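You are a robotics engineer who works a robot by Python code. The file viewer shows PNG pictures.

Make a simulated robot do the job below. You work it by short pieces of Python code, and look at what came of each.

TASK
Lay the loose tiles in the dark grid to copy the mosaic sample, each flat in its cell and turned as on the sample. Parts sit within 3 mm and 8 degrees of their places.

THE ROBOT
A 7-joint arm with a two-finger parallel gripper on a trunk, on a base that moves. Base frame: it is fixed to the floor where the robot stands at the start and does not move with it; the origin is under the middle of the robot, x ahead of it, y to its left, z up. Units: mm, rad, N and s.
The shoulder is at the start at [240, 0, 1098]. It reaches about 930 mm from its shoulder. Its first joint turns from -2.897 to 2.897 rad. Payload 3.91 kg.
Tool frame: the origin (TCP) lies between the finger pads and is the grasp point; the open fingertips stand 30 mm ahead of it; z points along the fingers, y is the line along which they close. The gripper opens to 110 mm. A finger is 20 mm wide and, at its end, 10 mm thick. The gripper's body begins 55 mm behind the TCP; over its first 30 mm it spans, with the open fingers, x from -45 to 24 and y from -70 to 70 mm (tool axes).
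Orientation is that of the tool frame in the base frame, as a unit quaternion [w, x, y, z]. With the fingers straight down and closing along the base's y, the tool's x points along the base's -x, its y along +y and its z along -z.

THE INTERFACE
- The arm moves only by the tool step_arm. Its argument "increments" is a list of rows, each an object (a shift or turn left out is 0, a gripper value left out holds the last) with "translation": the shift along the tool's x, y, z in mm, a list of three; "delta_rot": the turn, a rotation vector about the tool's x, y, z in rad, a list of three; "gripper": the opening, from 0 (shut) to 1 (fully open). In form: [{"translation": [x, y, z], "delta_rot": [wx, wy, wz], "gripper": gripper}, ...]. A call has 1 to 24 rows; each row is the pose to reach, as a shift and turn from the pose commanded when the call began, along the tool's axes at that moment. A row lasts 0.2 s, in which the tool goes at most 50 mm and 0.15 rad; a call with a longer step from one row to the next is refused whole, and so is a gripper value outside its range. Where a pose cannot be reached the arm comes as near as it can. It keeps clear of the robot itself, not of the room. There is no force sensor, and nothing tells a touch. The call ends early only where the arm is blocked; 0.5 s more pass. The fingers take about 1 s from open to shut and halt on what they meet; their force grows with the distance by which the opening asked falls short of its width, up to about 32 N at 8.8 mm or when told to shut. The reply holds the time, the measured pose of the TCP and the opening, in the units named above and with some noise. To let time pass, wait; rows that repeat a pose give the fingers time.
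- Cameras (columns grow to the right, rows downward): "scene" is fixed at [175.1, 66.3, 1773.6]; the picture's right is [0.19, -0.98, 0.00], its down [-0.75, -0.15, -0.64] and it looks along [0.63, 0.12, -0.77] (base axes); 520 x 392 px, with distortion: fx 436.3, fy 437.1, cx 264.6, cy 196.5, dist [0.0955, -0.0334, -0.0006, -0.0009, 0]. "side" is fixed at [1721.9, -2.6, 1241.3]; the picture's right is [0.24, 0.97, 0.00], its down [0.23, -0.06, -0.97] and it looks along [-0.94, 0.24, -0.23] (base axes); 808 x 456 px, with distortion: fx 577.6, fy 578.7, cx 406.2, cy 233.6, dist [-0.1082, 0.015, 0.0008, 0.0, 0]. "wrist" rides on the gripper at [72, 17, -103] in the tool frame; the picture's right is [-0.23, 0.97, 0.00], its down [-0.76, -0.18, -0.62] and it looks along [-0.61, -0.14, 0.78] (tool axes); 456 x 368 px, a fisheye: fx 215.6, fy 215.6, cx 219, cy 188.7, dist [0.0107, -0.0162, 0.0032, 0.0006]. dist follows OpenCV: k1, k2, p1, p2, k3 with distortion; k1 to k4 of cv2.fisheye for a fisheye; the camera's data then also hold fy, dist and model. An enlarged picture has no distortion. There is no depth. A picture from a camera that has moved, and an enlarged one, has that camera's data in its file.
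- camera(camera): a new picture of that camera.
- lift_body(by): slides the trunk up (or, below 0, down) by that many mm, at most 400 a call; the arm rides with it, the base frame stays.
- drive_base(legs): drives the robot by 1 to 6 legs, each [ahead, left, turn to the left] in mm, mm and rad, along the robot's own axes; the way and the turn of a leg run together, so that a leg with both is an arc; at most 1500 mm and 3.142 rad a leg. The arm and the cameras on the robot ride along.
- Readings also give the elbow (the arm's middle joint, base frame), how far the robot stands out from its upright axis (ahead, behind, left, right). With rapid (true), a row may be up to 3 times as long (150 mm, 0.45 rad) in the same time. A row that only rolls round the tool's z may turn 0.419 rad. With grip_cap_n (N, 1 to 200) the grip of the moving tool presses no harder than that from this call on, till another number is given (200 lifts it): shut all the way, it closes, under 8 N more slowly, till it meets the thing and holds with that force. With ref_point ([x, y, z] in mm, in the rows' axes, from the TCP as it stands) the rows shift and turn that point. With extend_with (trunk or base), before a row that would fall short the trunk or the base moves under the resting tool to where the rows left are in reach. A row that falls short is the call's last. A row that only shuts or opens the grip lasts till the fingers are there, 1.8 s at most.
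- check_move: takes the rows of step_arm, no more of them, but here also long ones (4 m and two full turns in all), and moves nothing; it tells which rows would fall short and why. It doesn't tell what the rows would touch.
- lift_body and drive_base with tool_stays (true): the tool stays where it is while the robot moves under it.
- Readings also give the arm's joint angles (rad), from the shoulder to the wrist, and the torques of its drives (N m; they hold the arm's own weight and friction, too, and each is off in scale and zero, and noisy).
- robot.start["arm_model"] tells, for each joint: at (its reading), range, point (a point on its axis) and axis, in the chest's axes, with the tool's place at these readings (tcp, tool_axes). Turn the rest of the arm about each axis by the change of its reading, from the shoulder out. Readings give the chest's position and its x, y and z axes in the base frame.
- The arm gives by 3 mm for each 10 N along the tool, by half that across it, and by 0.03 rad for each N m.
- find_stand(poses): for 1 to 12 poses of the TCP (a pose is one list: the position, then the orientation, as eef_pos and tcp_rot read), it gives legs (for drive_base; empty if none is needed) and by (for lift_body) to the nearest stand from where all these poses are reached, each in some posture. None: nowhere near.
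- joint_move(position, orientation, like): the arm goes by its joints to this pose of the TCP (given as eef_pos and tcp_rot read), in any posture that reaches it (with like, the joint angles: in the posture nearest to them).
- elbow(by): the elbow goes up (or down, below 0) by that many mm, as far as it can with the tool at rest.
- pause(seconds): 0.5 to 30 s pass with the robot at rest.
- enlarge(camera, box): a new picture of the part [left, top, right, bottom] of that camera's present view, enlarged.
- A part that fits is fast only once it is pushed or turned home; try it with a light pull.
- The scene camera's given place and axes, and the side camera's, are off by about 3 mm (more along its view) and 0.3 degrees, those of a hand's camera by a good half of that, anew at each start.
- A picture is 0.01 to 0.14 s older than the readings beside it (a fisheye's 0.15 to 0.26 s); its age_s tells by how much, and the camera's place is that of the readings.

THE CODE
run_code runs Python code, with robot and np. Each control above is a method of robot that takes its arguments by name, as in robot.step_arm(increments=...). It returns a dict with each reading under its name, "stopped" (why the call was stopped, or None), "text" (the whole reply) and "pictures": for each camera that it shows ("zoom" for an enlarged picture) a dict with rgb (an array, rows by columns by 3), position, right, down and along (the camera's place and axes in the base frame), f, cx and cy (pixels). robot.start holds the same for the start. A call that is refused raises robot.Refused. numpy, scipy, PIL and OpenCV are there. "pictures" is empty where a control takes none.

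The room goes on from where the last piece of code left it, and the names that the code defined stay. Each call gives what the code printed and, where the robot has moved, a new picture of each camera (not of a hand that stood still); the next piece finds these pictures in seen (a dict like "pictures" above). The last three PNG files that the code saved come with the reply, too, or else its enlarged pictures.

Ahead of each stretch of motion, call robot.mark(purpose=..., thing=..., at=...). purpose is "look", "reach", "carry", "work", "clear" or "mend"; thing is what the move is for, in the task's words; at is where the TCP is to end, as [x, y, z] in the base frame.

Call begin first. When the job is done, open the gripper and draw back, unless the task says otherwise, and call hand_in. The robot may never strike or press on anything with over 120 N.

Request:
begin()

```text
The code runs in /workdir/runs/start0.
time_s: 0.0
eef_pos: [494.3, -167.9, 1156.3]
tcp_rot: [0.0, 0.001, 1.0, 0.0]
finger_gap: 110.0
joint angles: [1.667, 1.766, -0.864, 2.154, 2.173, -2.011, 0.696]
joint torques: [0.18, 13.93, 6.86, -2.84, 0.0, 0.05, 0.06]
elbow: [234.6, -349.5, 1189.3]
trunk travel left (down, up): [-613.0, 69.0]
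robot x, y, heading: [4.4, -2.1, 0.002]
stands out: [547.0, 340.0, 340.0, 423.0]
chest position: [138.9, -0.6, 1097.7]
chest axes: [[1.0, 0.0, 0.0], [0.0, 1.0, 0.0], [0.0, 0.0, 1.0]]
at 0 s; pictures: scene, wrist, side
```

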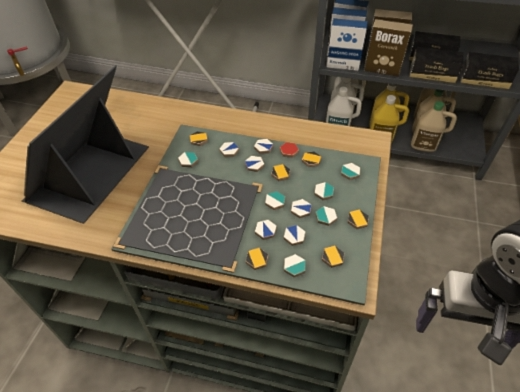

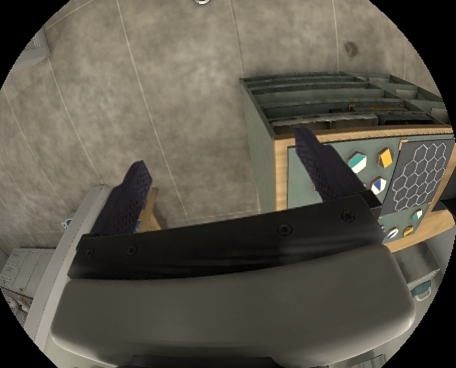

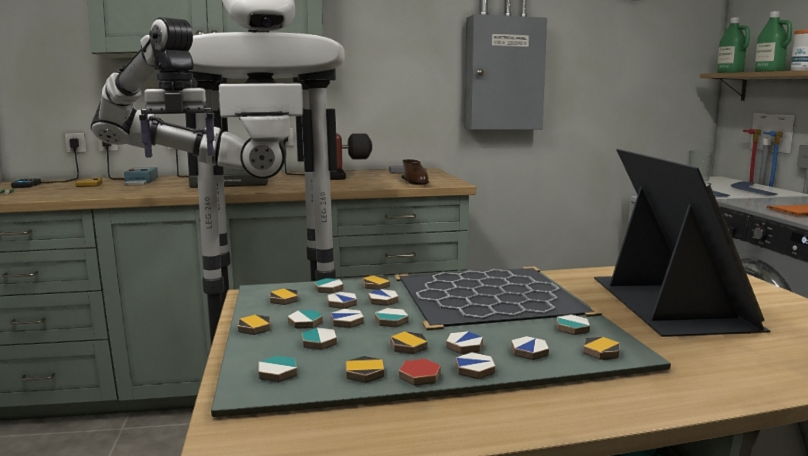

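```python
print(robot.start.keys())
print(robot.start['text'])
print(robot.start['arm_model'])
for k,v in robot.start['pictures'].items():
    print(k,{a:b for a,b in v.items() if a!='rgb'})
r1=robot.enlarge(camera='scene',box=[100,110,390,310])
print({a:b for a,b in r1['pictures']['zoom'].items() if a!='rgb'}, r1['pictures']['zoom']['rgb'].shape)
r2=robot.enlarge(camera='scene',box=[0,50,200,230])
r3=robot.enlarge(camera='side',box=[560,120,808,360])
```

```text
dict_keys(['stopped', 'text', 'time_s', 'eef_pos', 'tcp_rot', 'finger_gap', 'joint angles', 'joint torques', 'elbow', 'trunk travel left (down, up)', 'robot x, y, heading', 'stands out', 'chest position', 'chest axes', 'pictures', 'arm_model'])
time_s: 0.0
eef_pos: [494.3, -167.9, 1156.3]
tcp_rot: [0.0, 0.001, 1.0, 0.0]
finger_gap: 110.0
joint angles: [1.667, 1.766, -0.864, 2.154, 2.173, -2.011, 0.696]
joint torques: [0.18, 13.93, 6.86, -2.84, 0.0, 0.05, 0.06]
elbow: [234.6, -349.5, 1189.3]
trunk travel left (down, up): [-613.0, 69.0]
robot x, y, heading: [4.4, -2.1, 0.002]
stands out: [547.0, 340.0, 340.0, 423.0]
chest position: [138.9, -0.6, 1097.7]
chest axes: [[1.0, 0.0, 0.0], [0.0, 1.0, 0.0], [0.0, 0.0, 1.0]]
{'at': [1.66749, 1.76558, -0.86341, 2.15426, 2.17311, -2.0101, 0.69708], 'range': [[-2.86234, 2.86234], [-1.15192, 2.16421], [-2.56563, 2.56563], [0.03491, 2.56563], [-2.86234, 2.86234], [-2.00713, 2.00713], [-3.00197, 3.00197]], 'point': [[100.0, 0.0, 100.0], [100.0, 0.0, 0.0], [89.8, -105.5, 20.9], [93.0, -349.7, 92.2], [185.1, -310.5, 159.3], [354.9, -168.2, 263.4], [354.9, -168.2, 193.4]], 'axis': [[0.0, 0.0, -1.0], [-0.9953, 0.0966, 0.0], [-0.0948, -0.9765, 0.1936], [-0.6325, 0.2092, 0.7457], [0.6937, 0.5812, 0.4254], [0.6422, -0.7666, 0.0001], [0.0002, 0.0, -1.0]], 'slides': [False, False, False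, False, False, False, False], 'tcp': [354.9, -168.2, 58.4], 'tool_axes': [[-1.0, -0.0003, -0.0002], [-0.0003, 1.0, 0.0], [0.0002, 0.0, -1.0]]}
scene {'position': array([ 175.1,   66.3, 1773.6]), 'right': array([ 0.1944, -0.9809,  0.    ]), 'down': array([-0.7517, -0.149 , -0.6424]), 'along': array([ 0.6302,  0.1249, -0.7663]), 'f': 436.3, 'cx': 264.6, 'cy': 196.5, 'fy': 437.1, 'dist': array([ 0.0955, -0.0334, -0.0006, -0.0009,  0.    ]), 'model': 'radial', 'age_s': 0.084}
wrist {'position': array([ 421.8, -152.1, 1258.4]), 'right': array([ 0.2282,  0.9736, -0.0012]), 'down': array([ 0.7614, -0.1777,  0.6234]), 'along': array([ 0.6068, -0.1431, -0.7819]), 'f': 215.6, 'cx': 219.0, 'cy': 188.7, 'fy': 215.6, 'dist': array([ 0.0107, -0.0162,  0.0032,  0.0006]), 'model': 'fisheye', 'age_s': 0.169}
side {'position': array([1721.9,   -2.6, 1241.3]), 'right': array([0.2429, 0.9701, 0.    ]), 'down': array([ 0.2267, -0.0568, -0.9723]), 'along': array([-0.9432,  0.2361, -0.2337]), 'f': 577.6, 'cx': 406.2, 'cy': 233.6, 'fy': 578.7, 'dist': array([-0.1082,  0.015 ,  0.0008,  0.    ,  0.    ]), 'model': 'radial', 'age_s': 0.084}
{'position': array([ 175.1,   66.3, 1773.6]), 'right': array([ 0.1944, -0.9809,  0.    ]), 'down': array([-0.7517, -0.149 , -0.6424]), 'along': array([ 0.6302,  0.1249, -0.7663]), 'f': 790.8, 'cx': 294.2, 'cy': 171.5, 'age_s': 0.084} (392, 520, 3)
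at 0 s; pictures: 002_zoom.png, 003_zoom.png, 004_zoom.png
```

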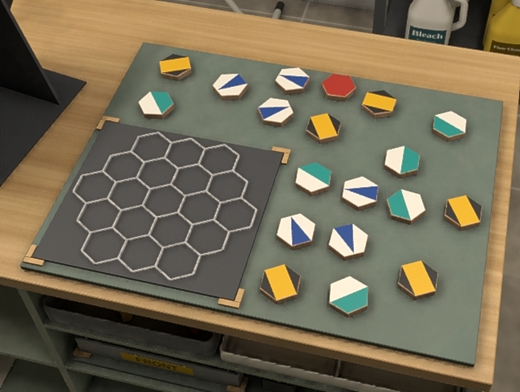

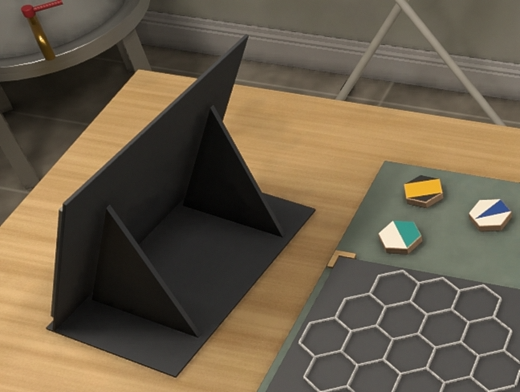

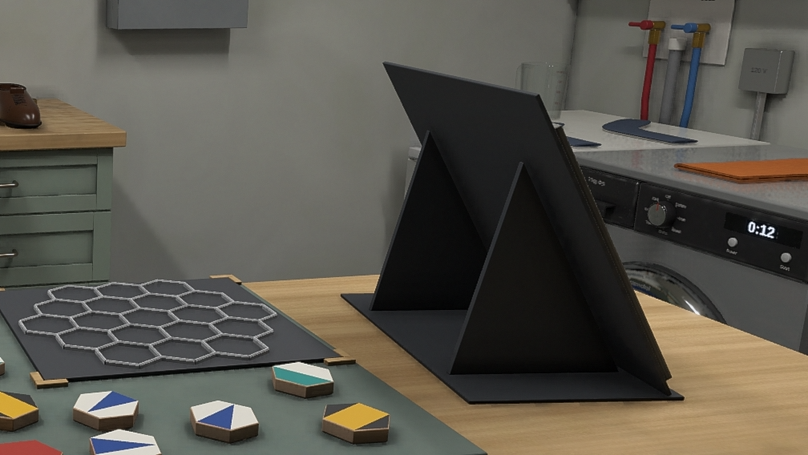

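```python
import cv2, pickle
from PIL import Image
from scipy.spatial.transform import Rotation as Rot
np.set_printoptions(precision=3,suppress=True,linewidth=160)
def camR(c): return np.stack([c['right'],c['down'],c['along']],1).astype(float)
def Kof(c): return np.array([[c['f'],0,c['cx']],[0,c.get('fy',c['f']),c['cy']],[0,0,1.]])
def rays(c,uv):
    uv=np.asarray(uv,float).reshape(-1,1,2);K=Kof(c)
    m=c.get('model')
    if m=='fisheye': n=cv2.fisheye.undistortPoints(uv,K,np.asarray(c['dist'],float))
    elif m=='radial': n=cv2.undistortPoints(uv,K,np.asarray(c['dist'],float))
    else: n=cv2.undistortPoints(uv,K,None)
    n=n.reshape(-1,2);d=np.c_[n,np.ones(len(n))]@camR(c).T
    return d/np.linalg.norm(d,axis=1,keepdims=True)
def proj(c,P):
    P=np.asarray(P,float).reshape(-1,3);q=(P-c['position'])@camR(c);K=Kof(c);m=c.get('model')
    if m=='fisheye':
        r=np.hypot(q[:,0],q[:,1]);th=np.arctan2(r,q[:,2]);k=c['dist']
        td=th*(1+k[0]*th**2+k[1]*th**4+k[2]*th**6+k[3]*th**8);s=td/np.maximum(r,1e-9)
        return np.c_[q[:,0]*s*K[0,0]+K[0,2],q[:,1]*s*K[1,1]+K[1,2]]
    x=q[:,0]/q[:,2];y=q[:,1]/q[:,2]
    if m=='radial':
        k1,k2,p1,p2,k3=c['dist'];r2=x*x+y*y;f=1+k1*r2+k2*r2**2+k3*r2**3
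        x,y=x*f+2*p1*x*y+p2*(r2+2*x*x),y*f+p1*(r2+2*y*y)+2*p2*x*y
    return np.c_[x*K[0,0]+K[0,2],y*K[1,1]+K[1,2]]
def onz(c,uv,z):
    d=rays(c,uv);t=(z-c['position'][2])/d[:,2];return c['position']+d*t[:,None]
def tri(obs):
    A=np.zeros((3,3));b=np.zeros(3);L=[]
    for c,uv in obs:
        d=rays(c,uv)[0];M=np.eye(3)-np.outer(d,d);A+=M;b+=M@c['position'];L.append((M,c['position']))
    p=np.linalg.solve(A,b);return p,[round(float(np.linalg.norm(M@(p-o))),1) for M,o in L]
def save(name,a): Image.fromarray(np.clip(a,0,255).astype(np.uint8)).save(name)
S0=robot.start['pictures']['scene'];D0=robot.start['pictures']['side']
z1=r1['pictures']['zoom'];z2=r2['pictures']['zoom'];z3=r3['pictures']['zoom']
print('red',tri([(z1,(339,85)),(D0,(419,368))]))
print('y',tri([(z1,(175,63)),(D0,(602,344))]))
print('y2',tri([(z1,(417,277)),(D0,(284,293))]))
print('mat corner',tri([(z1,(143,43)),(D0,(670,365))]))
print('mat corner',tri([(z1,(503,101)),(D0,(212,411))]))
print('mat corner',tri([(z1,(475,361)),(D0,(240,286))]))
print('easel top far',tri([(z2,(247,36)),(z3,(540,95))]))
print('easel top near',tri([(z2,(63,205)),(z3,(384,63))]))
print('easel base',tri([(z2,(315,209)),(z3,(470,402))]))
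print('easel base',tri([(z2,(177,375)),(z3,(341,294))]))
print('rib',tri([(z2,(213,106)),(z3,(522,162))]))
print('rib',tri([(z2,(108,206)),(z3,(429,131))]))
r4=robot.enlarge(camera='side',box=[200,250,450,420])
r5=robot.enlarge(camera='side',box=[380,240,680,400])
r6=robot.enlarge(camera='side',box=[60,0,400,300])
```

```text
red (array([1077.68 ,  174.224,  905.652]), [1.2, 1.2])
y (array([1075.133,  441.07 ,  906.579]), [0.1, 0.1])
y2 (array([745.677,  19.715, 905.702]), [1.6, 1.6])
mat corner (array([1129.711,  515.539,  889.898]), [0.2, 0.2])
mat corner (array([1103.537,  -80.371,  893.532]), [3.2, 3.2])
mat corner (array([648.133, -60.313, 892.937]), [2.6, 2.6])
easel top far (array([1033.645,  608.617, 1142.869]), [0.7, 0.7])
easel top near (array([ 738.782,  667.665, 1141.824]), [0.1, 0.1])
easel base (array([1028.542,  580.482,  883.061]), [0.5, 0.5])
easel base (array([736.902, 638.104, 882.9  ]), [1.3, 1.3])
rib (array([ 981.376,  645.346, 1078.351]), [0.3, 0.3])
rib (array([ 804.35 ,  682.359, 1077.323]), [0.2, 0.2])
at 0 s; pictures: 005_zoom.png, 006_zoom.png, 007_zoom.png
```

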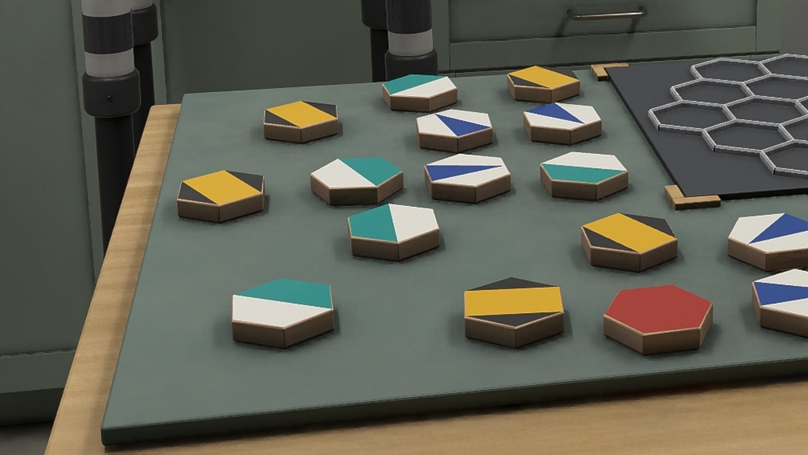

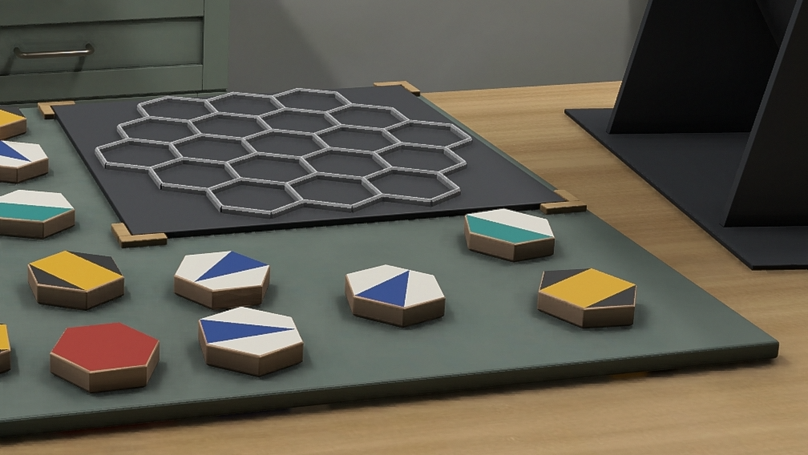

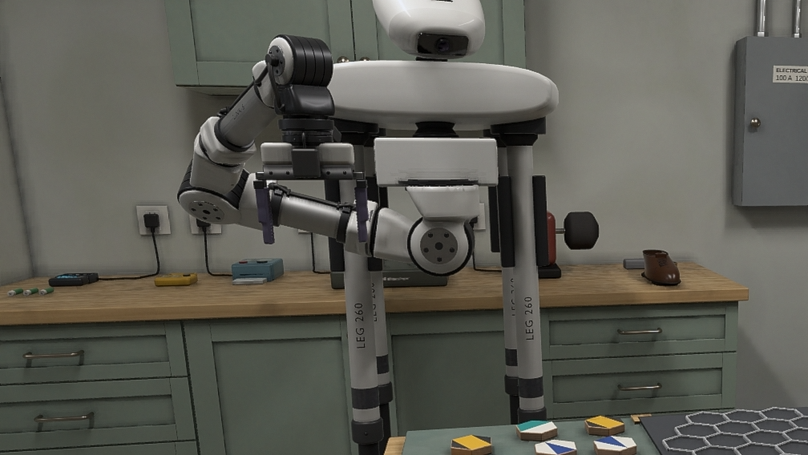

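```python
def zoom(cam,box): 
    return robot.enlarge(camera=cam,box=[int(b) for b in box])['pictures']['zoom']
def rect(c,z,x0,x1,y0,y1,s):
    # picture: up = +x, left = +y
    xs=np.arange(x1,x0,-1/s);ys=np.arange(y1,y0,-1/s)
    Y,X=np.meshgrid(ys,xs);P=np.c_[X.ravel(),Y.ravel(),np.full(X.size,z)]
    uv=proj(c,P).astype(np.float32).reshape(X.shape+(2,))
    im=cv2.remap(c['rgb'],uv[...,0],uv[...,1],cv2.INTER_CUBIC)
    h,w=c['rgb'].shape[:2]
    wt=np.clip(np.minimum(np.minimum(uv[...,0],w-1-uv[...,0]),np.minimum(uv[...,1],h-1-uv[...,1])),0,None)
    return im,wt
def mosaic(cs,*a):
    best=None
    for c in cs:
        im,wt=rect(c,*a)
        if best is None: best=im.copy();bw=wt
        else:
            m=wt>bw;best[m]=im[m];bw=np.maximum(bw,wt)
    return best
ZS=[]
for u in range(105,340,70):
    for v in range(115,280,50):
        ZS.append(zoom('scene',[u,v,u+92,v+69]))
ZD=[]
for u in range(205,600,110):
    for v in range(255,360,50):
        ZD.append(zoom('side',[u,v,u+140,v+79]))
mS=mosaic(ZS,905,620,1150,-100,560,2);mD=mosaic(ZD,905,620,1150,-100,560,2)
save('mS.png',mS);save('mD.png',mD)
```

```text
at 0 s; pictures: mS.png, mD.png
```

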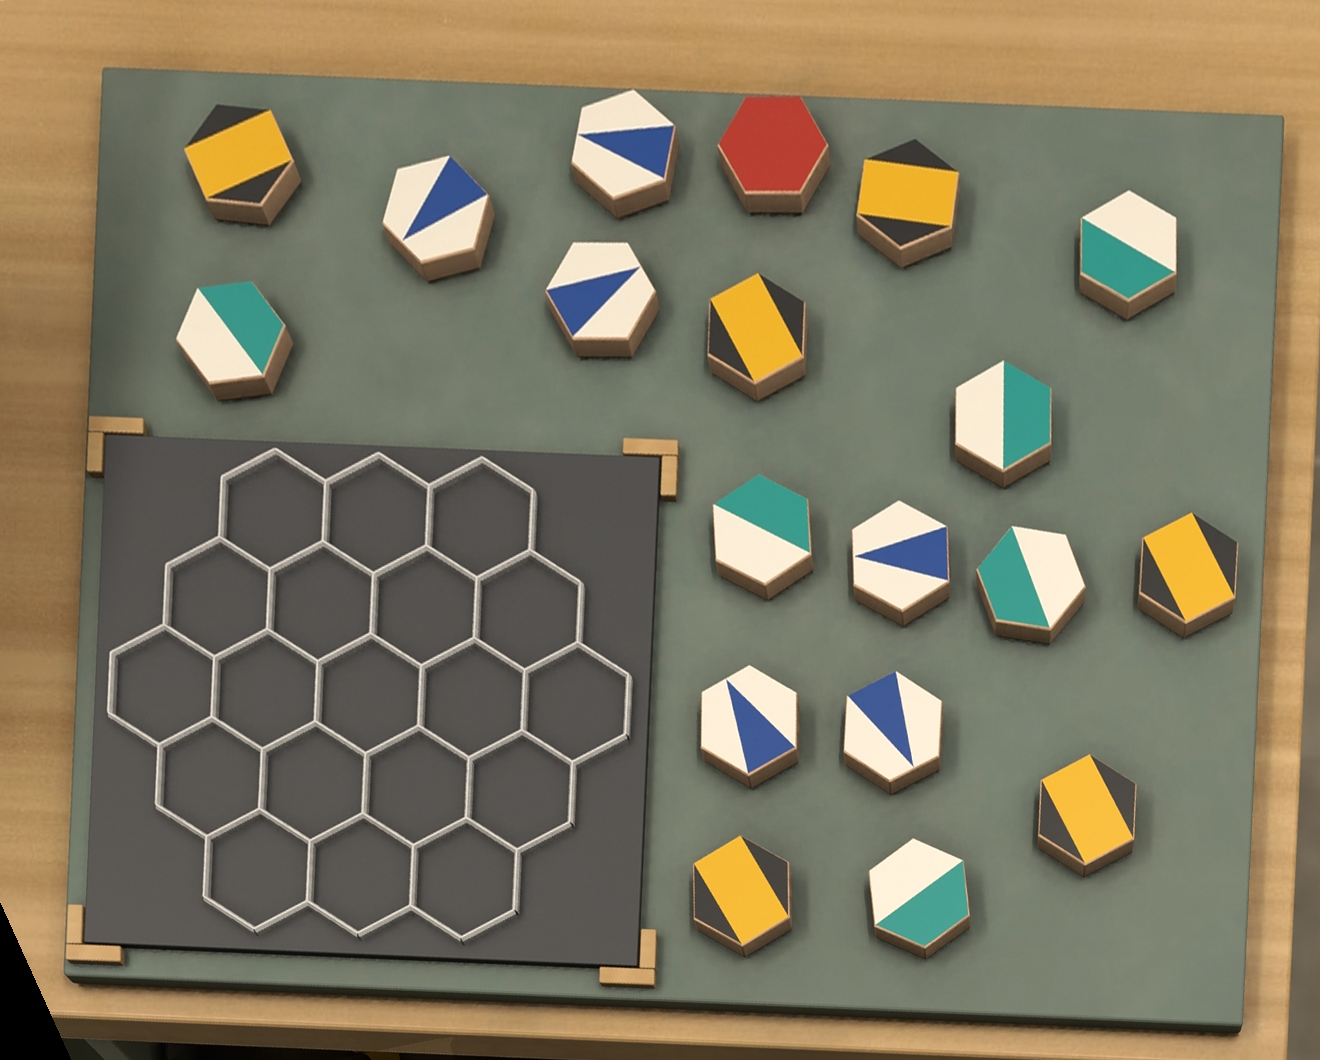

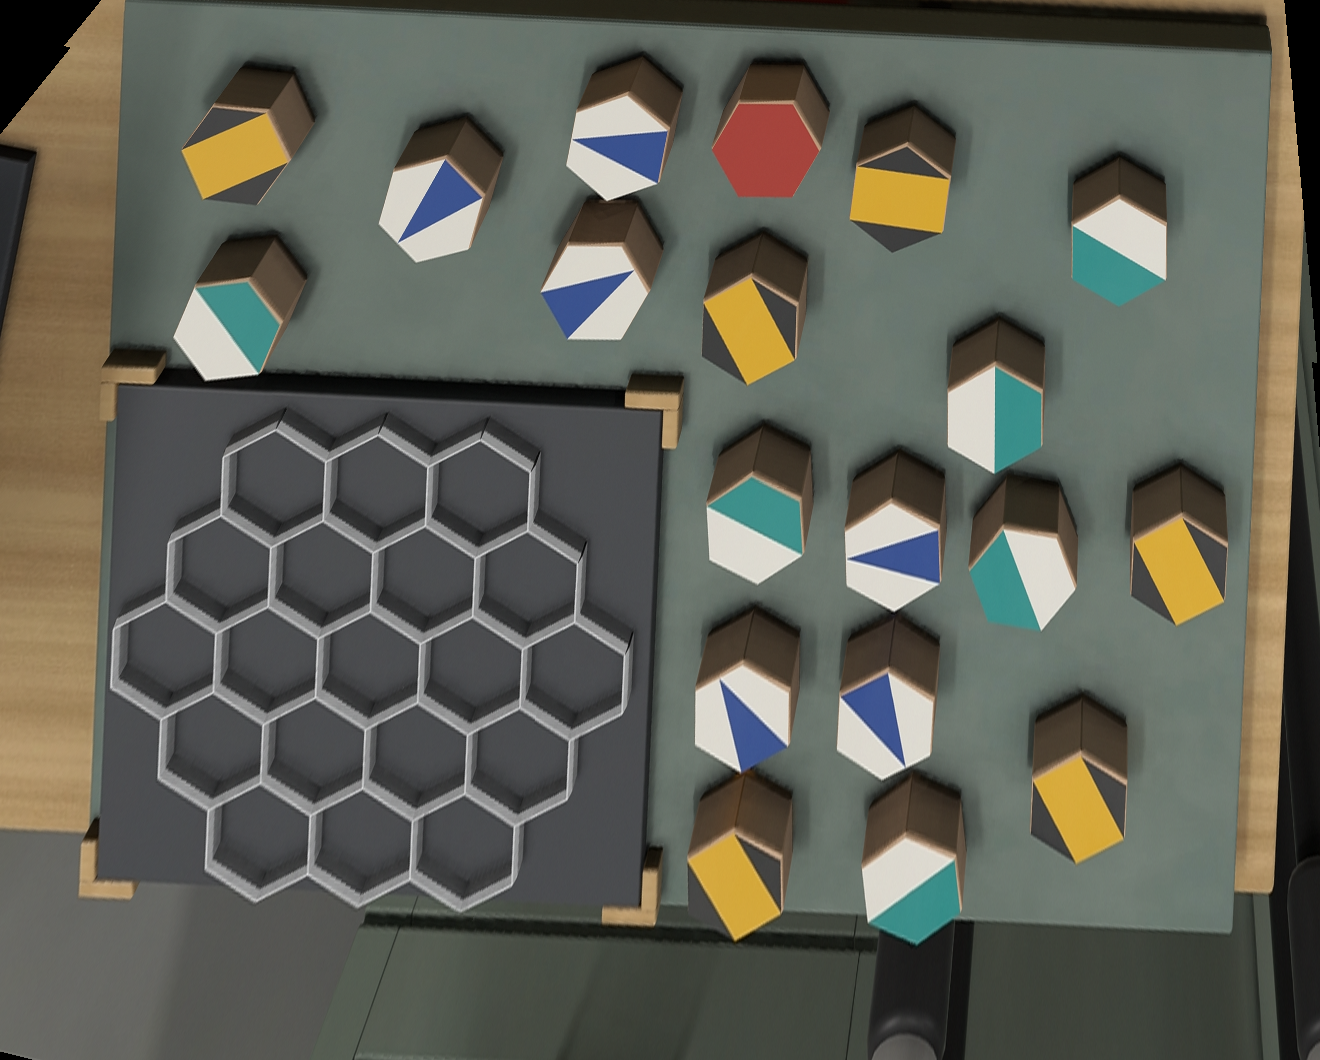

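```python
a=zoom('side',[440,290,530,341]);b=zoom('side',[380,340,470,391]);c=zoom('side',[110,80,260,170])
print(a['f'],b['f'],c['f'])
```

```text
5079.7 5070.9 2756.9
at 0 s; pictures: 036_zoom.png, 037_zoom.png, 038_zoom.png
```

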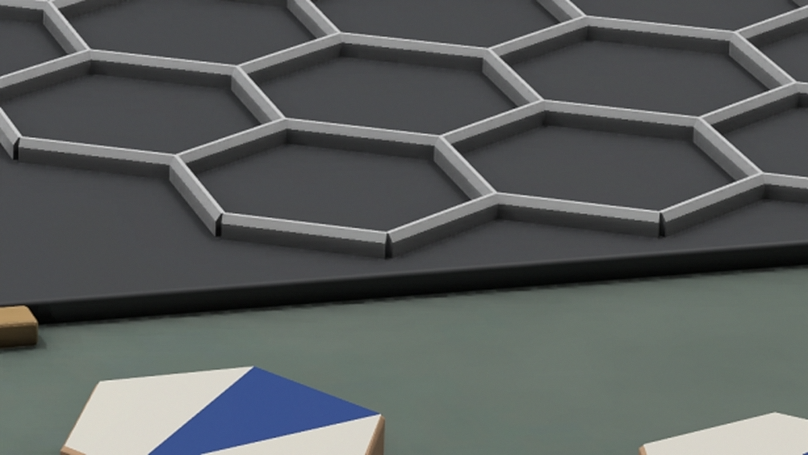

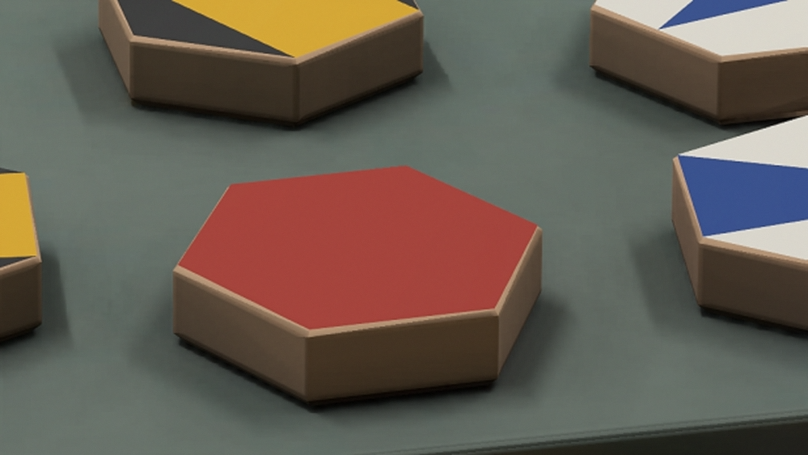

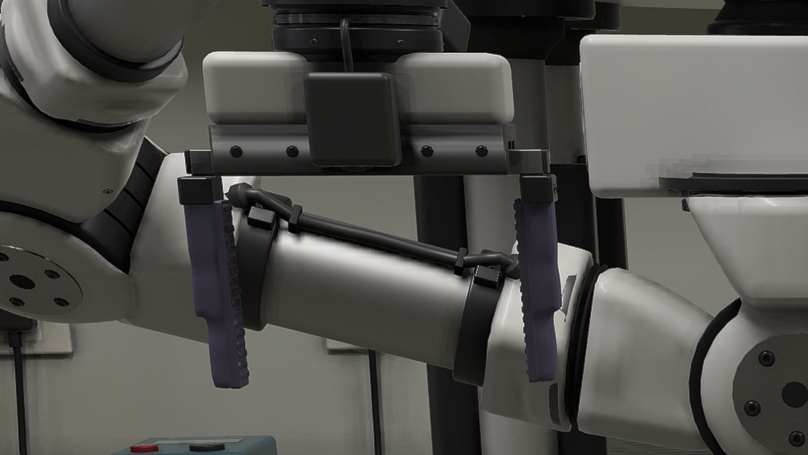

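```python
a2=zoom('scene',[160,215,240,275]);b2=zoom('scene',[400,260,520,380]);c2=zoom('wrist',[60,100,400,290])
print(a2['f'],b2['f'],c2['f'],c2['rgb'].shape,{k:v for k,v in c2.items() if k!='rgb'})
```

```text
2854.2 1452.9 201.6 (456, 456, 3) {'position': array([ 421.8, -152.1, 1258.4]), 'right': array([ 0.228,  0.974, -0.001]), 'down': array([ 0.761, -0.178,  0.623]), 'along': array([ 0.607, -0.143, -0.782]), 'f': 201.6, 'cx': 203.0, 'cy': 217.3, 'age_s': 0.169}
at 0 s; pictures: 039_zoom.png, 040_zoom.png, 041_zoom.png
```

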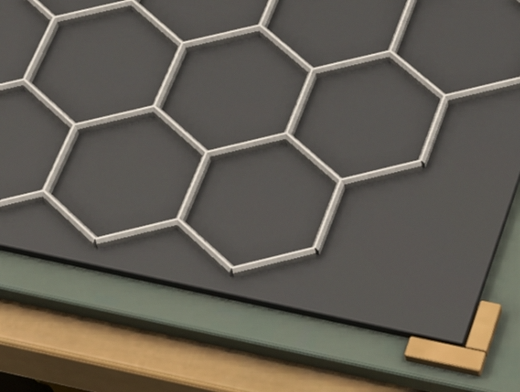

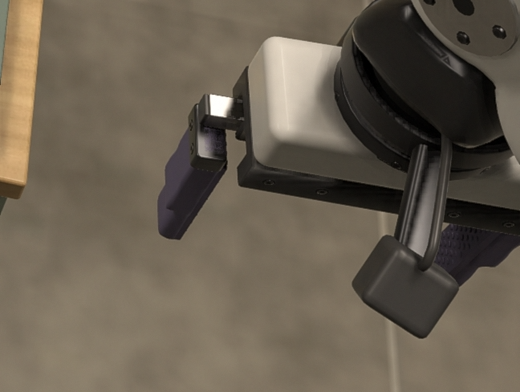

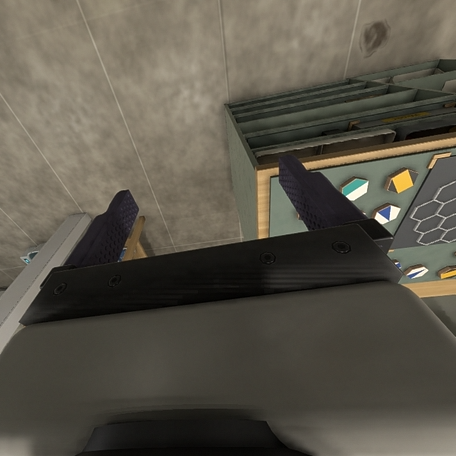

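```python
fl,wt=rect(robot.start['pictures']['wrist'],0,-200,1000,-600,1400,0.5);save('floor.png',fl)
from scipy.optimize import least_squares
from scipy.ndimage import map_coordinates
def pix2w(u,v): return np.array([1150-v/2,560-u/2])
# type, centre pixel in mS, a reference pixel giving the pattern direction
# Y: direction along the stripe; B: direction to the apex; T: direction to the teal half; R: a flat normal
raw=[('Y',(239,154),(282,134)),('B',(436,209),(404,240)),('B',(624,143),(578,134)),('R',(773,143),(773,95)),('Y',(908,192),(957,197)),
('T',(1128,245),(1104,285)),('T',(231,329),(271,301)),('B',(601,289),(641,266)),('Y',(757,328),(734,287)),('T',(1004,415),(1052,415)),
('T',(762,530),(783,487)),('B',(901,556),(853,556)),('T',(1031,577),(986,594)),('Y',(1189,567),(1167,525)),('B',(749,720),(727,679)),
('B',(893,727),(913,767)),('Y',(1087,809),(1066,767)),('Y',(742,890),(717,849)),('T',(918,893),(946,933))]
tiles0=[]
for t,cc,rr in raw:
    p=pix2w(*cc);d=pix2w(*rr)-p
    tiles0.append(dict(t=t,p=p,a=np.arctan2(d[1],d[0])))
for i,t in enumerate(tiles0): print(i,t['t'],t['p'],round(np.degrees(t['a']),1))
AM=robot.start['arm_model']
q0=np.array(AM['at']);RG=np.array(AM['range']);PT=np.array(AM['point']);AX=np.array(AM['axis']);AX/=np.linalg.norm(AX,axis=1,keepdims=True)
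def fk(q,full=False):
    R=np.eye(3);t=np.zeros(3);pts=[];axs=[]
    for i in range(7):
        pts.append(R@PT[i]+t);axs.append(R@AX[i])
        Ri=Rot.from_rotvec(AX[i]*(q[i]-q0[i])).as_matrix()
        t=R@(PT[i]-Ri@PT[i])+t;R=R@Ri
    p=R@np.array(AM['tcp'])+t;Rt=R@np.array(AM['tool_axes']).T
    return (p,Rt,np.array(pts),np.array(axs)) if full else (p,Rt)
print(fk(np.zeros(7),True))
```

```text
0 Y [1073.   440.5] -65.1
1 B [1045.5  342. ] 134.1
2 B [1078.5  248. ] 78.9
3 R [1078.5  173.5] 0.0
4 Y [1054.  106.] -95.8
5 T [1027.5   -4. ] 149.0
6 T [985.5 444.5] -55.0
7 B [1005.5  259.5] -60.1
8 Y [986.  181.5] 29.3
9 T [942.5  58. ] -90.0
10 T [885. 179.] -26.0
11 B [872.  109.5] 90.0
12 T [861.5  44.5] 110.7
13 Y [866.5 -34.5] 27.6
14 B [790.  185.5] 28.2
15 B [786.5 113.5] -153.4
16 Y [745.5  16.5] 26.6
17 Y [705. 189.] 31.4
18 T [703.5 101. ] -145.0
(array([  99.955,    0.024, -924.993]), array([[-1., -0.,  0.],
       [-0.,  1., -0.],
       [-0., -0., -1.]]), array([[ 100.   ,    0.   ,  100.   ],
       [ 100.   ,    0.   ,    0.   ],
       [  99.99 ,    0.039, -108.033],
       [ 135.274,   -0.013, -359.99 ],
       [  99.982,    0.005, -475.212],
       [  99.967,    0.028, -719.993],
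       [  99.965,    0.033, -789.993]]), array([[ 0.,  0., -1.],
       [-0., -1.,  0.],
       [ 0., -0., -1.],
       [ 0., -1., -0.],
       [ 0., -0., -1.],
       [ 0., -1.,  0.],
       [ 0., -0., -1.]]))
at 0 s; pictures: floor.png
```

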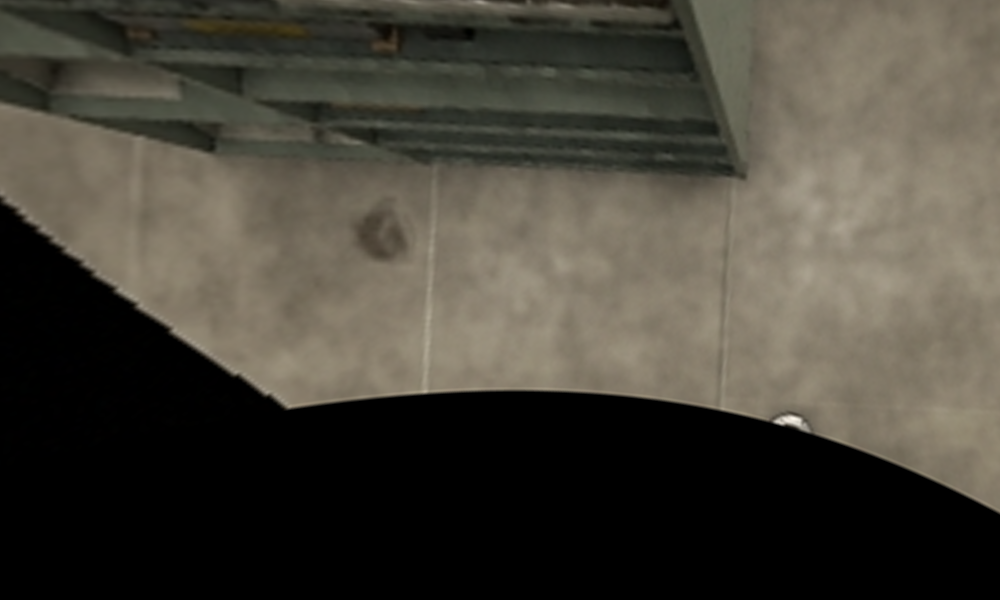

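```python
def u2(a): return np.array([np.cos(a),np.sin(a)])
AP=23.5  # apothem of painted face
def hexv(ap,k): return ap/np.cos(np.pi/6)*u2(np.pi/6+k*np.pi/3)   # vertex k; flat normals at k*60deg
FE={'y':np.array([.5,.5,-1]),'t':np.array([-1,.7,.3]),'w':np.array([0,0,1.]),'b':np.array([-1,0,1.]),'r':np.array([1,-1,0.])}
def edges(t,ap=None):
    ap=ap or AP;V=[hexv(ap,k) for k in range(6)];E=[]
    def poly(P,f,skip=()):
        for i in range(len(P)):
            if i not in skip: E.append((P[i],P[(i+1)%len(P)],f))
    if t=='R': poly(V,'r')
    if t=='Y': poly([V[5],V[0],V[2],V[3]],'y')
    if t=='T': poly([V[4],V[5],V[0],V[1]],'t');poly([V[1],V[2],V[3],V[4]],'w',(3,))
    if t=='B': poly([np.array([ap,0]),V[2],V[3]],'b');poly(V,'w',(2,))
    return E
def samp(c,P):
    uv=proj(c,P.reshape(-1,3));h,w=c['rgb'].shape[:2]
    ok=(uv[:,0]>1)&(uv[:,0]<w-2)&(uv[:,1]>1)&(uv[:,1]<h-2)&(((P.reshape(-1,3)-c['position'])@c['along'])>1)
    im=c['rgb'].astype(np.float32)
    v=np.stack([map_coordinates(im[...,k],[uv[:,1],uv[:,0]],order=1,mode='nearest') for k in range(3)],-1)
    return v.reshape(P.shape),ok.reshape(P.shape[:-1])
def R2(a): return np.array([[np.cos(a),-np.sin(a)],[np.sin(a),np.cos(a)]])
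def robust_lin(A,b,s=0.25):
    w=np.ones(len(b))
    for _ in range(15):
        x=np.linalg.lstsq(A*w[:,None],b*w,rcond=None)[0];r=b-A@x;w=1/np.sqrt(1+(r/s)**2)
    return x,r
def fit_tile(c,t,p,a,z,wins=(6,4,2.5,1.6,1.6),scale=True):
    p=np.array(p[:2],float);ap=AP;res=None
    for W in wins:
        s=np.arange(-W,W+1e-6,0.1);A=[];b=[];tot=0
        for (e0,e1,f) in edges(t,ap):
            L=np.linalg.norm(e1-e0);d=(e1-e0)/L;n=np.array([d[1],-d[0]])
            ts=np.arange(3,L-3,1.0)
            if f=='b' and L>35: ts=ts[(ts>8)] if abs(e0[1])<1e-6 else ts[ts<L-8]
            Q=e0+ts[:,None]*d;G=Q[:,None,:]+s[None,:,None]*n;tot+=len(ts)
            Pw=G@R2(a).T+p;v,ok=samp(c,np.concatenate([Pw,np.full(Pw.shape[:2]+(1,),z)],-1))
            F=v@FE[f];from scipy.ndimage import gaussian_filter1d
            g=-gaussian_filter1d(F,3,axis=1,order=1,mode='nearest')
            for j in range(len(ts)):
                if not ok[j].all(): continue
                k=g[j].argmax()
                if k<2 or k>len(s)-3: continue
                lo=max(k-8,0);hi=min(k+8,len(s)-1)
                if F[j,lo]-F[j,hi]<18: continue
                gg=np.clip(g[j,lo:hi+1]-0.5*g[j,k],0,None);off=(gg*s[lo:hi+1]).sum()/gg.sum()
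                A.append([n[0],n[1],(-Q[j,1]*n[0]+Q[j,0]*n[1]),(Q[j]@n)/ap]);b.append(off)
        if len(b)<15: return None
        A=np.array(A);b=np.array(b)
        if not scale or W>3: A[:,3]=0
        x,r=robust_lin(A,b,0.25 if W<3 else 0.8)
        p=p+R2(a)@x[:2];a+=x[2];ap+=x[3]
        res=dict(p=p,a=a,ap=ap,z=z,rms=float(np.median(abs(r))),frac=float((abs(r)<0.5).sum()/tot))
    return res
def zoom_at(cam,P,half,base=None):
    c=base or robot.start['pictures'][cam]
    P=np.asarray(P,float);pts=P+np.array([[sx*half,sy*half,0] for sx in(-1,1) for sy in(-1,1)])
    uv=proj(c,pts);h,w=c['rgb'].shape[:2]
    lo=np.floor(uv.min(0));hi=np.ceil(uv.max(0))
    return zoom(cam,[max(lo[0],0),max(lo[1],0),min(hi[0],w),min(hi[1],h)])
OB={'scene':{},'side':{}}
for i,t in enumerate(tiles0):
    out=[]
    for cam in('scene','side'):
        off=np.array([0,0]) if cam=='scene' else np.array([0,4])
        c=zoom_at(cam,[*(t['p']+off),905],42)
        f=fit_tile(c,t['t'],t['p']+off,t['a'],905);OB[cam][('t',i)]=f
        out.append(f"{f['p']} {np.degrees(f['a']):7.1f} ap{f['ap']:.2f} {f['rms']:.2f} {f['frac']:.2f}")
    print(i,t['t'],*out,sep=' | ')
save('dummy.png',np.zeros((8,8,3)))
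```

```text
0 | Y | [1073.178  440.942]   -66.0 ap23.56 0.02 1.00 | [1072.296  442.808]   -66.5 ap23.21 0.05 1.00
1 | B | [1045.934  342.488]   134.5 ap23.52 0.09 1.00 | [1044.811  345.008]   134.2 ap23.25 0.04 1.00
2 | B | [1078.463  248.469]    79.2 ap23.58 0.08 1.00 | [1076.22   251.756]    78.9 ap23.27 0.06 1.00
3 | R | [1078.196  173.702]    -0.3 ap23.52 0.05 1.00 | [1075.168  177.464]    -0.6 ap23.26 0.05 1.00
4 | Y | [1053.815  106.209]   -97.8 ap23.61 0.05 1.00 | [1050.678  110.41 ]   -98.2 ap23.37 0.03 1.00
5 | T | [1027.853   -4.289]   149.8 ap23.54 0.08 1.00 | [1023.832    0.696]   149.5 ap23.28 0.06 1.00
6 | T | [984.546 445.199]   -53.2 ap23.43 0.11 1.00 | [984.906 446.818]   -53.3 ap23.19 0.07 1.00
7 | B | [1005.232  259.998]   -60.2 ap23.53 0.06 1.00 | [1003.996  263.104]   -60.5 ap23.29 0.05 1.00
8 | Y | [986.452 181.997]    28.0 ap23.53 0.01 1.00 | [984.669 185.68 ]    28.0 ap23.28 0.02 1.00
9 | T | [942.699  58.637]   -90.3 ap23.50 0.10 1.00 | [940.3    62.895]   -90.4 ap23.25 0.04 1.00
10 | T | [885.9   179.436]   -26.8 ap23.50 0.10 1.00 | [885.315 182.848]   -27.1 ap23.22 0.05 1.00
11 | B | [872.808 109.922]    91.8 ap23.55 0.09 1.00 | [871.689 114.007]    91.3 ap23.26 0.07 1.00
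12 | T | [861.8    44.526]   110.6 ap23.51 0.09 1.00 | [860.419  49.173]   110.5 ap23.29 0.04 1.00
13 | Y | [866.792 -34.276]    26.9 ap23.54 0.03 1.00 | [864.665 -29.291]    26.9 ap23.30 0.01 1.00
14 | B | [790.556 185.72 ]    29.4 ap23.56 0.06 1.00 | [791.324 189.254]    29.2 ap23.29 0.07 1.00
15 | B | [787.472 113.713]  -153.2 ap23.58 0.09 1.00 | [787.438 117.68 ]  -153.3 ap23.24 0.07 1.00
16 | Y | [745.844  16.422]    27.5 ap23.55 0.02 1.00 | [745.585  21.048]    27.5 ap23.27 0.02 1.00
17 | Y | [705.298 189.535]    30.7 ap23.51 0.01 1.00 | [707.    193.004]    30.7 ap23.26 0.04 1.00
18 | T | [703.908 100.788]  -143.7 ap23.47 0.09 1.00 | [704.935 104.652]  -144.2 ap23.27 0.06 1.00
at 0 s; pictures: dummy.png
```

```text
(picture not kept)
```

```python
from scipy.ndimage import gaussian_filter1d
CELLS=[(i,j) for i in range(2,-3,-1) for j in range(2,-3,-1) if abs(i+j)<=2]  # i: rows away from robot, j: to the left
PITCH=52.0
def cell_local(ij,pitch=None):
    pitch=pitch or PITCH;i,j=ij
    return pitch*(i*u2(np.pi/6)+j*u2(np.pi/2))
def fit_cell(c,p,a,z,wins=(6,3,2,2),ap=26.0,only=None):
    # a: direction of a flat normal
    p=np.array(p[:2],float);res=None
    for W in wins:
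        s=np.arange(-W,W+1e-6,0.1);A=[];b=[];tot=0
        for k in range(6):
            if only is not None and k not in only: continue
            e0,e1=hexv(ap,k-1),hexv(ap,k);L=np.linalg.norm(e1-e0);d=(e1-e0)/L;n=np.array([d[1],-d[0]])
            ts=np.arange(5,L-5,1.0);Q=e0+ts[:,None]*d;G=Q[:,None,:]+s[None,:,None]*n;tot+=len(ts)
            Pw=G@R2(a).T+p;v,ok=samp(c,np.concatenate([Pw,np.full(Pw.shape[:2]+(1,),z)],-1))
            F=gaussian_filter1d(v.min(-1),2.5,axis=1,mode='nearest')
            for j in range(len(ts)):
                if not ok[j].all(): continue
                m=F[j].argmax()
                if m<3 or m>len(s)-4 or F[j,m]-F[j].min()<30: continue
                lo=max(m-8,0);hi=min(m+8,len(s)-1)
                gg=np.clip(F[j,lo:hi+1]-(F[j,m]-0.15*(F[j,m]-F[j].min())),0,None);off=(gg*s[lo:hi+1]).sum()/gg.sum()
                A.append([n[0],n[1],(-Q[j,1]*n[0]+Q[j,0]*n[1])]);b.append(off)
        if len(b)<15: return None
        A=np.array(A);b=np.array(b);x,r=robust_lin(A,b,0.25 if W<3 else 0.8)
        p=p+R2(a)@x[:2];a+=x[2]
        res=dict(p=p,a=a,z=z,rms=float(np.median(abs(r))),frac=float((abs(r)<0.5).sum()/tot))
    return res
g0=pix2w(371,693);ga=np.radians(-2.3)
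for ij in CELLS:
    out=[];p=g0+R2(ga)@cell_local(ij)
    for cam in('scene','side'):
        off=np.array([2.5,0.8]) if cam=='scene' else np.array([3,3.5])
        c=zoom_at(cam,[*(p+off),901],42)
        f=fit_cell(c,p+off,ga+np.pi/2,901,ap=26.1 if cam=='scene' else 25.9);OB[cam][('c',ij)]=f
        out.append(f"{f['p']} {np.degrees(f['a']):7.1f} {f['rms']:.2f} {f['frac']:.2f}")
    print(ij,p,*out,sep=' | ')
c=zoom_at('side',[*(g0+R2(ga)@cell_local((2,-2))),901],42);save('a.png',rect(c,901,850,940,275,365,8)[0])
c=zoom_at('scene',[*(g0+R2(ga)@cell_local((2,-2))),901],42);save('b.png',rect(c,901,850,940,275,365,8)[0])
```

```text
(2, 0) | [895.581 422.844] | [898.994 425.509]    87.6 0.06 1.00 | [896.333 428.498]    87.3 0.05 1.00
(2, -1) | [893.494 370.885] | [896.922 373.601]    87.6 0.04 1.00 | [893.838 376.756]    87.3 0.04 1.00
(2, -2) | [891.407 318.927] | [894.63  321.659]    87.5 0.06 1.00 | [891.127 325.114]    87.3 0.05 1.00
(1, 1) | [851.627 450.63 ] | [854.988 453.469]    87.6 0.04 1.00 | [853.091 456.292]    87.4 0.04 1.00
(1, 0) | [849.54  398.672] | [852.725 401.567]    87.6 0.05 1.00 | [850.28 404.7 ]    87.3 0.05 1.00
(1, -1) | [847.454 346.714] | [850.57  349.576]    87.6 0.05 1.00 | [847.957 352.864]    87.3 0.04 1.00
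(1, -2) | [845.367 294.756] | [848.332 297.599]    87.6 0.06 1.00 | [845.12  301.153]    87.3 0.04 1.00
(0, 2) | [807.674 478.416] | [810.815 481.389]    87.6 0.04 1.00 | [809.524 484.091]    87.3 0.05 0.99
(0, 1) | [805.587 426.458] | [808.772 429.582]    87.5 0.06 1.00 | [807.184 432.353]    87.3 0.04 1.00
(0, 0) | [803.5 374.5] | [806.472 377.624]    87.5 0.04 1.00 | [804.57  380.702]    87.3 0.04 1.00
(0, -1) | [801.413 322.542] | [804.298 325.62 ]    87.5 0.04 1.00 | [801.888 328.902]    87.3 0.04 1.00
(0, -2) | [799.326 270.584] | [802.037 273.628]    87.5 0.06 1.00 | [799.142 277.216]    87.3 0.04 1.00
(-1, 2) | [761.633 454.244] | [764.61 457.44]    87.6 0.04 1.00 | [763.625 460.178]    87.3 0.05 0.98
(-1, 1) | [759.546 402.286] | [762.461 405.584]    87.5 0.05 1.00 | [760.833 408.538]    87.2 0.07 0.97
(-1, 0) | [757.46  350.328] | [760.338 353.553]    87.5 0.03 1.00 | [758.506 356.738]    87.2 0.04 1.00
(-1, -1) | [755.373 298.37 ] | [758.117 301.566]    87.5 0.03 1.00 | [756.026 305.066]    87.2 0.05 1.00
(-2, 2) | [715.593 430.073] | [718.413 433.425]    87.5 0.04 1.00 | [717.868 436.161]    87.2 0.04 0.99
(-2, 1) | [713.506 378.115] | [716.272 381.513]    87.5 0.04 1.00 | [715.256 384.529]    87.2 0.04 1.00
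(-2, 0) | [711.419 326.156] | [713.942 329.657]    87.5 0.04 1.00 | [712.455 332.893]    87.2 0.04 1.00
at 0 s; pictures: a.png, b.png
```

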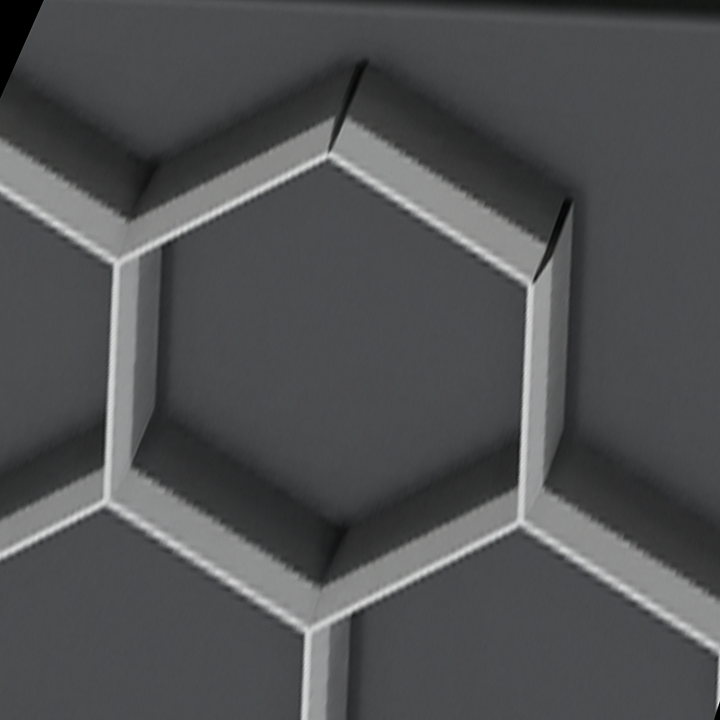

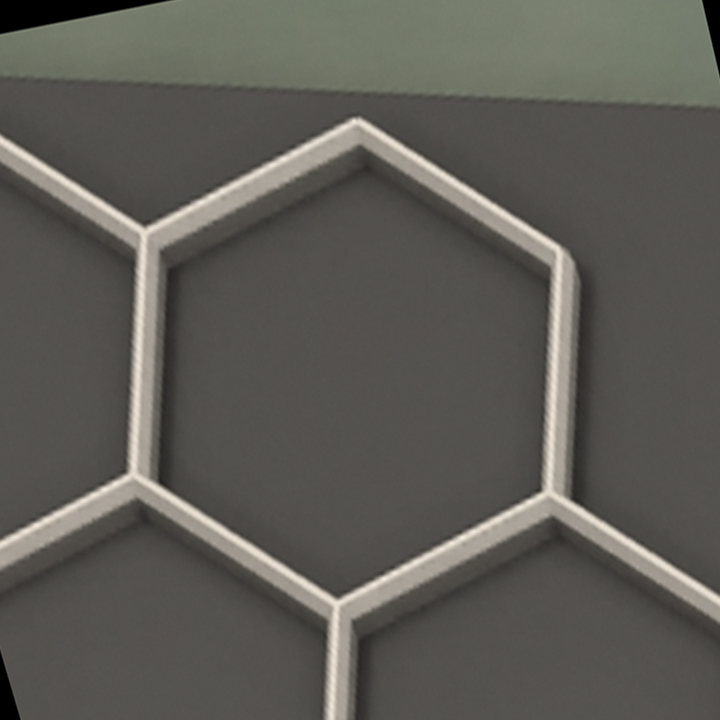

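```python
BASE={'scene':S0,'side':D0}
def corr(c,x):
    d=dict(c);R=Rot.from_rotvec(x[3:6]).as_matrix()
    d['position']=c['position']+x[:3]
    for k in('right','down','along'): d[k]=R@c[k]
    return d
def obsres(c0,x,f,P):
    # measured ray (nominal camera) corrected by x, against point P; result in mm across the ray
    d=np.r_[f['p'],f['z']]-c0['position'];d=Rot.from_rotvec(x[3:6]).apply(d/np.linalg.norm(d));v=P-(c0['position']+x[:3])
    return v-d*(v@d)
def unpack(x): return x[:6],x[6:12],x[12],x[13],x[14:16],x[16],x[17],x[18:].reshape(-1,2)
def resid(x):
    cs,cd,zt,zg,g,a,pi,T=unpack(x);r=[]
    for cam,cx in(('scene',cs),('side',cd)):
        for (k,i),f in OB[cam].items():
            P=np.r_[T[i],zt] if k=='t' else np.r_[g+R2(a)@cell_local(i,pi),zg]
            r+=list(obsres(BASE[cam],cx,f,P)/0.15)
        r+=list(cx[:3]/2.5)+list(cx[3:]/0.004)
    return np.array(r)
x0=np.r_[np.zeros(12),905,901,805,379,ga,52,np.array([t['p'] for t in tiles0]).ravel()]
so=least_squares(resid,x0,x_scale='jac');cs,cd,zt,zg,gc,ga,pitch,TP=unpack(so.x)
print(cs,np.degrees(cs[3:]),cd,np.degrees(cd[3:]),zt,zg,gc,np.degrees(ga),pitch,np.std(so.fun)*0.15)
cov=np.linalg.inv(so.jac.T@so.jac);print(np.sqrt(np.diag(cov))[:20])
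Sc=corr(S0,cs);Dc=corr(D0,cd)
for cam,cx in(('scene',cs),('side',cd)):
    c0=BASE[cam];print(cam,np.mean([f['ap']*(c0['position'][2]+cx[2]-zt)/(c0['position'][2]-905) for (k,i),f in OB[cam].items() if k=='t']))
# heights from side zooms taken before
def ang_h(c,top,bot,z):
    P=onz(c,top,z)[0];d=rays(c,bot)[0];t=np.linalg.norm(P[:2]-c['position'][:2])/np.linalg.norm(d[:2]);return z-(c['position'][2]+t*d[2])
print('tile side',ang_h(b if isinstance(b,dict) else None,(309,329),(309,404),905))
print('wall',ang_h(a if isinstance(a,dict) else zoom('side',[440,290,530,341]),(388,232),(388,258),901))
```

```text
[ 0.034  0.312 -0.065  0.004  0.003  0.001] [0.244 0.173 0.04 ] [-0.033 -0.312  0.065  0.002  0.001  0.001] [0.117 0.084 0.031] 905.398167690989 902.587741860006 [802.075 381.237] -2.5509890228143837 51.949131850637634 0.03426793244284142
[2.437 2.244 1.9   0.001 0.001 0.002 2.437 2.244 1.9   0.    0.    0.002 2.268 2.272 1.929 2.015 0.002 0.115 1.973 2.065]
scene 23.518374348192157
side 23.24347392847425
tile side 11.469977340893138
wall 4.971844294134371
at 0 s; pictures: none, as the robot has not moved
```

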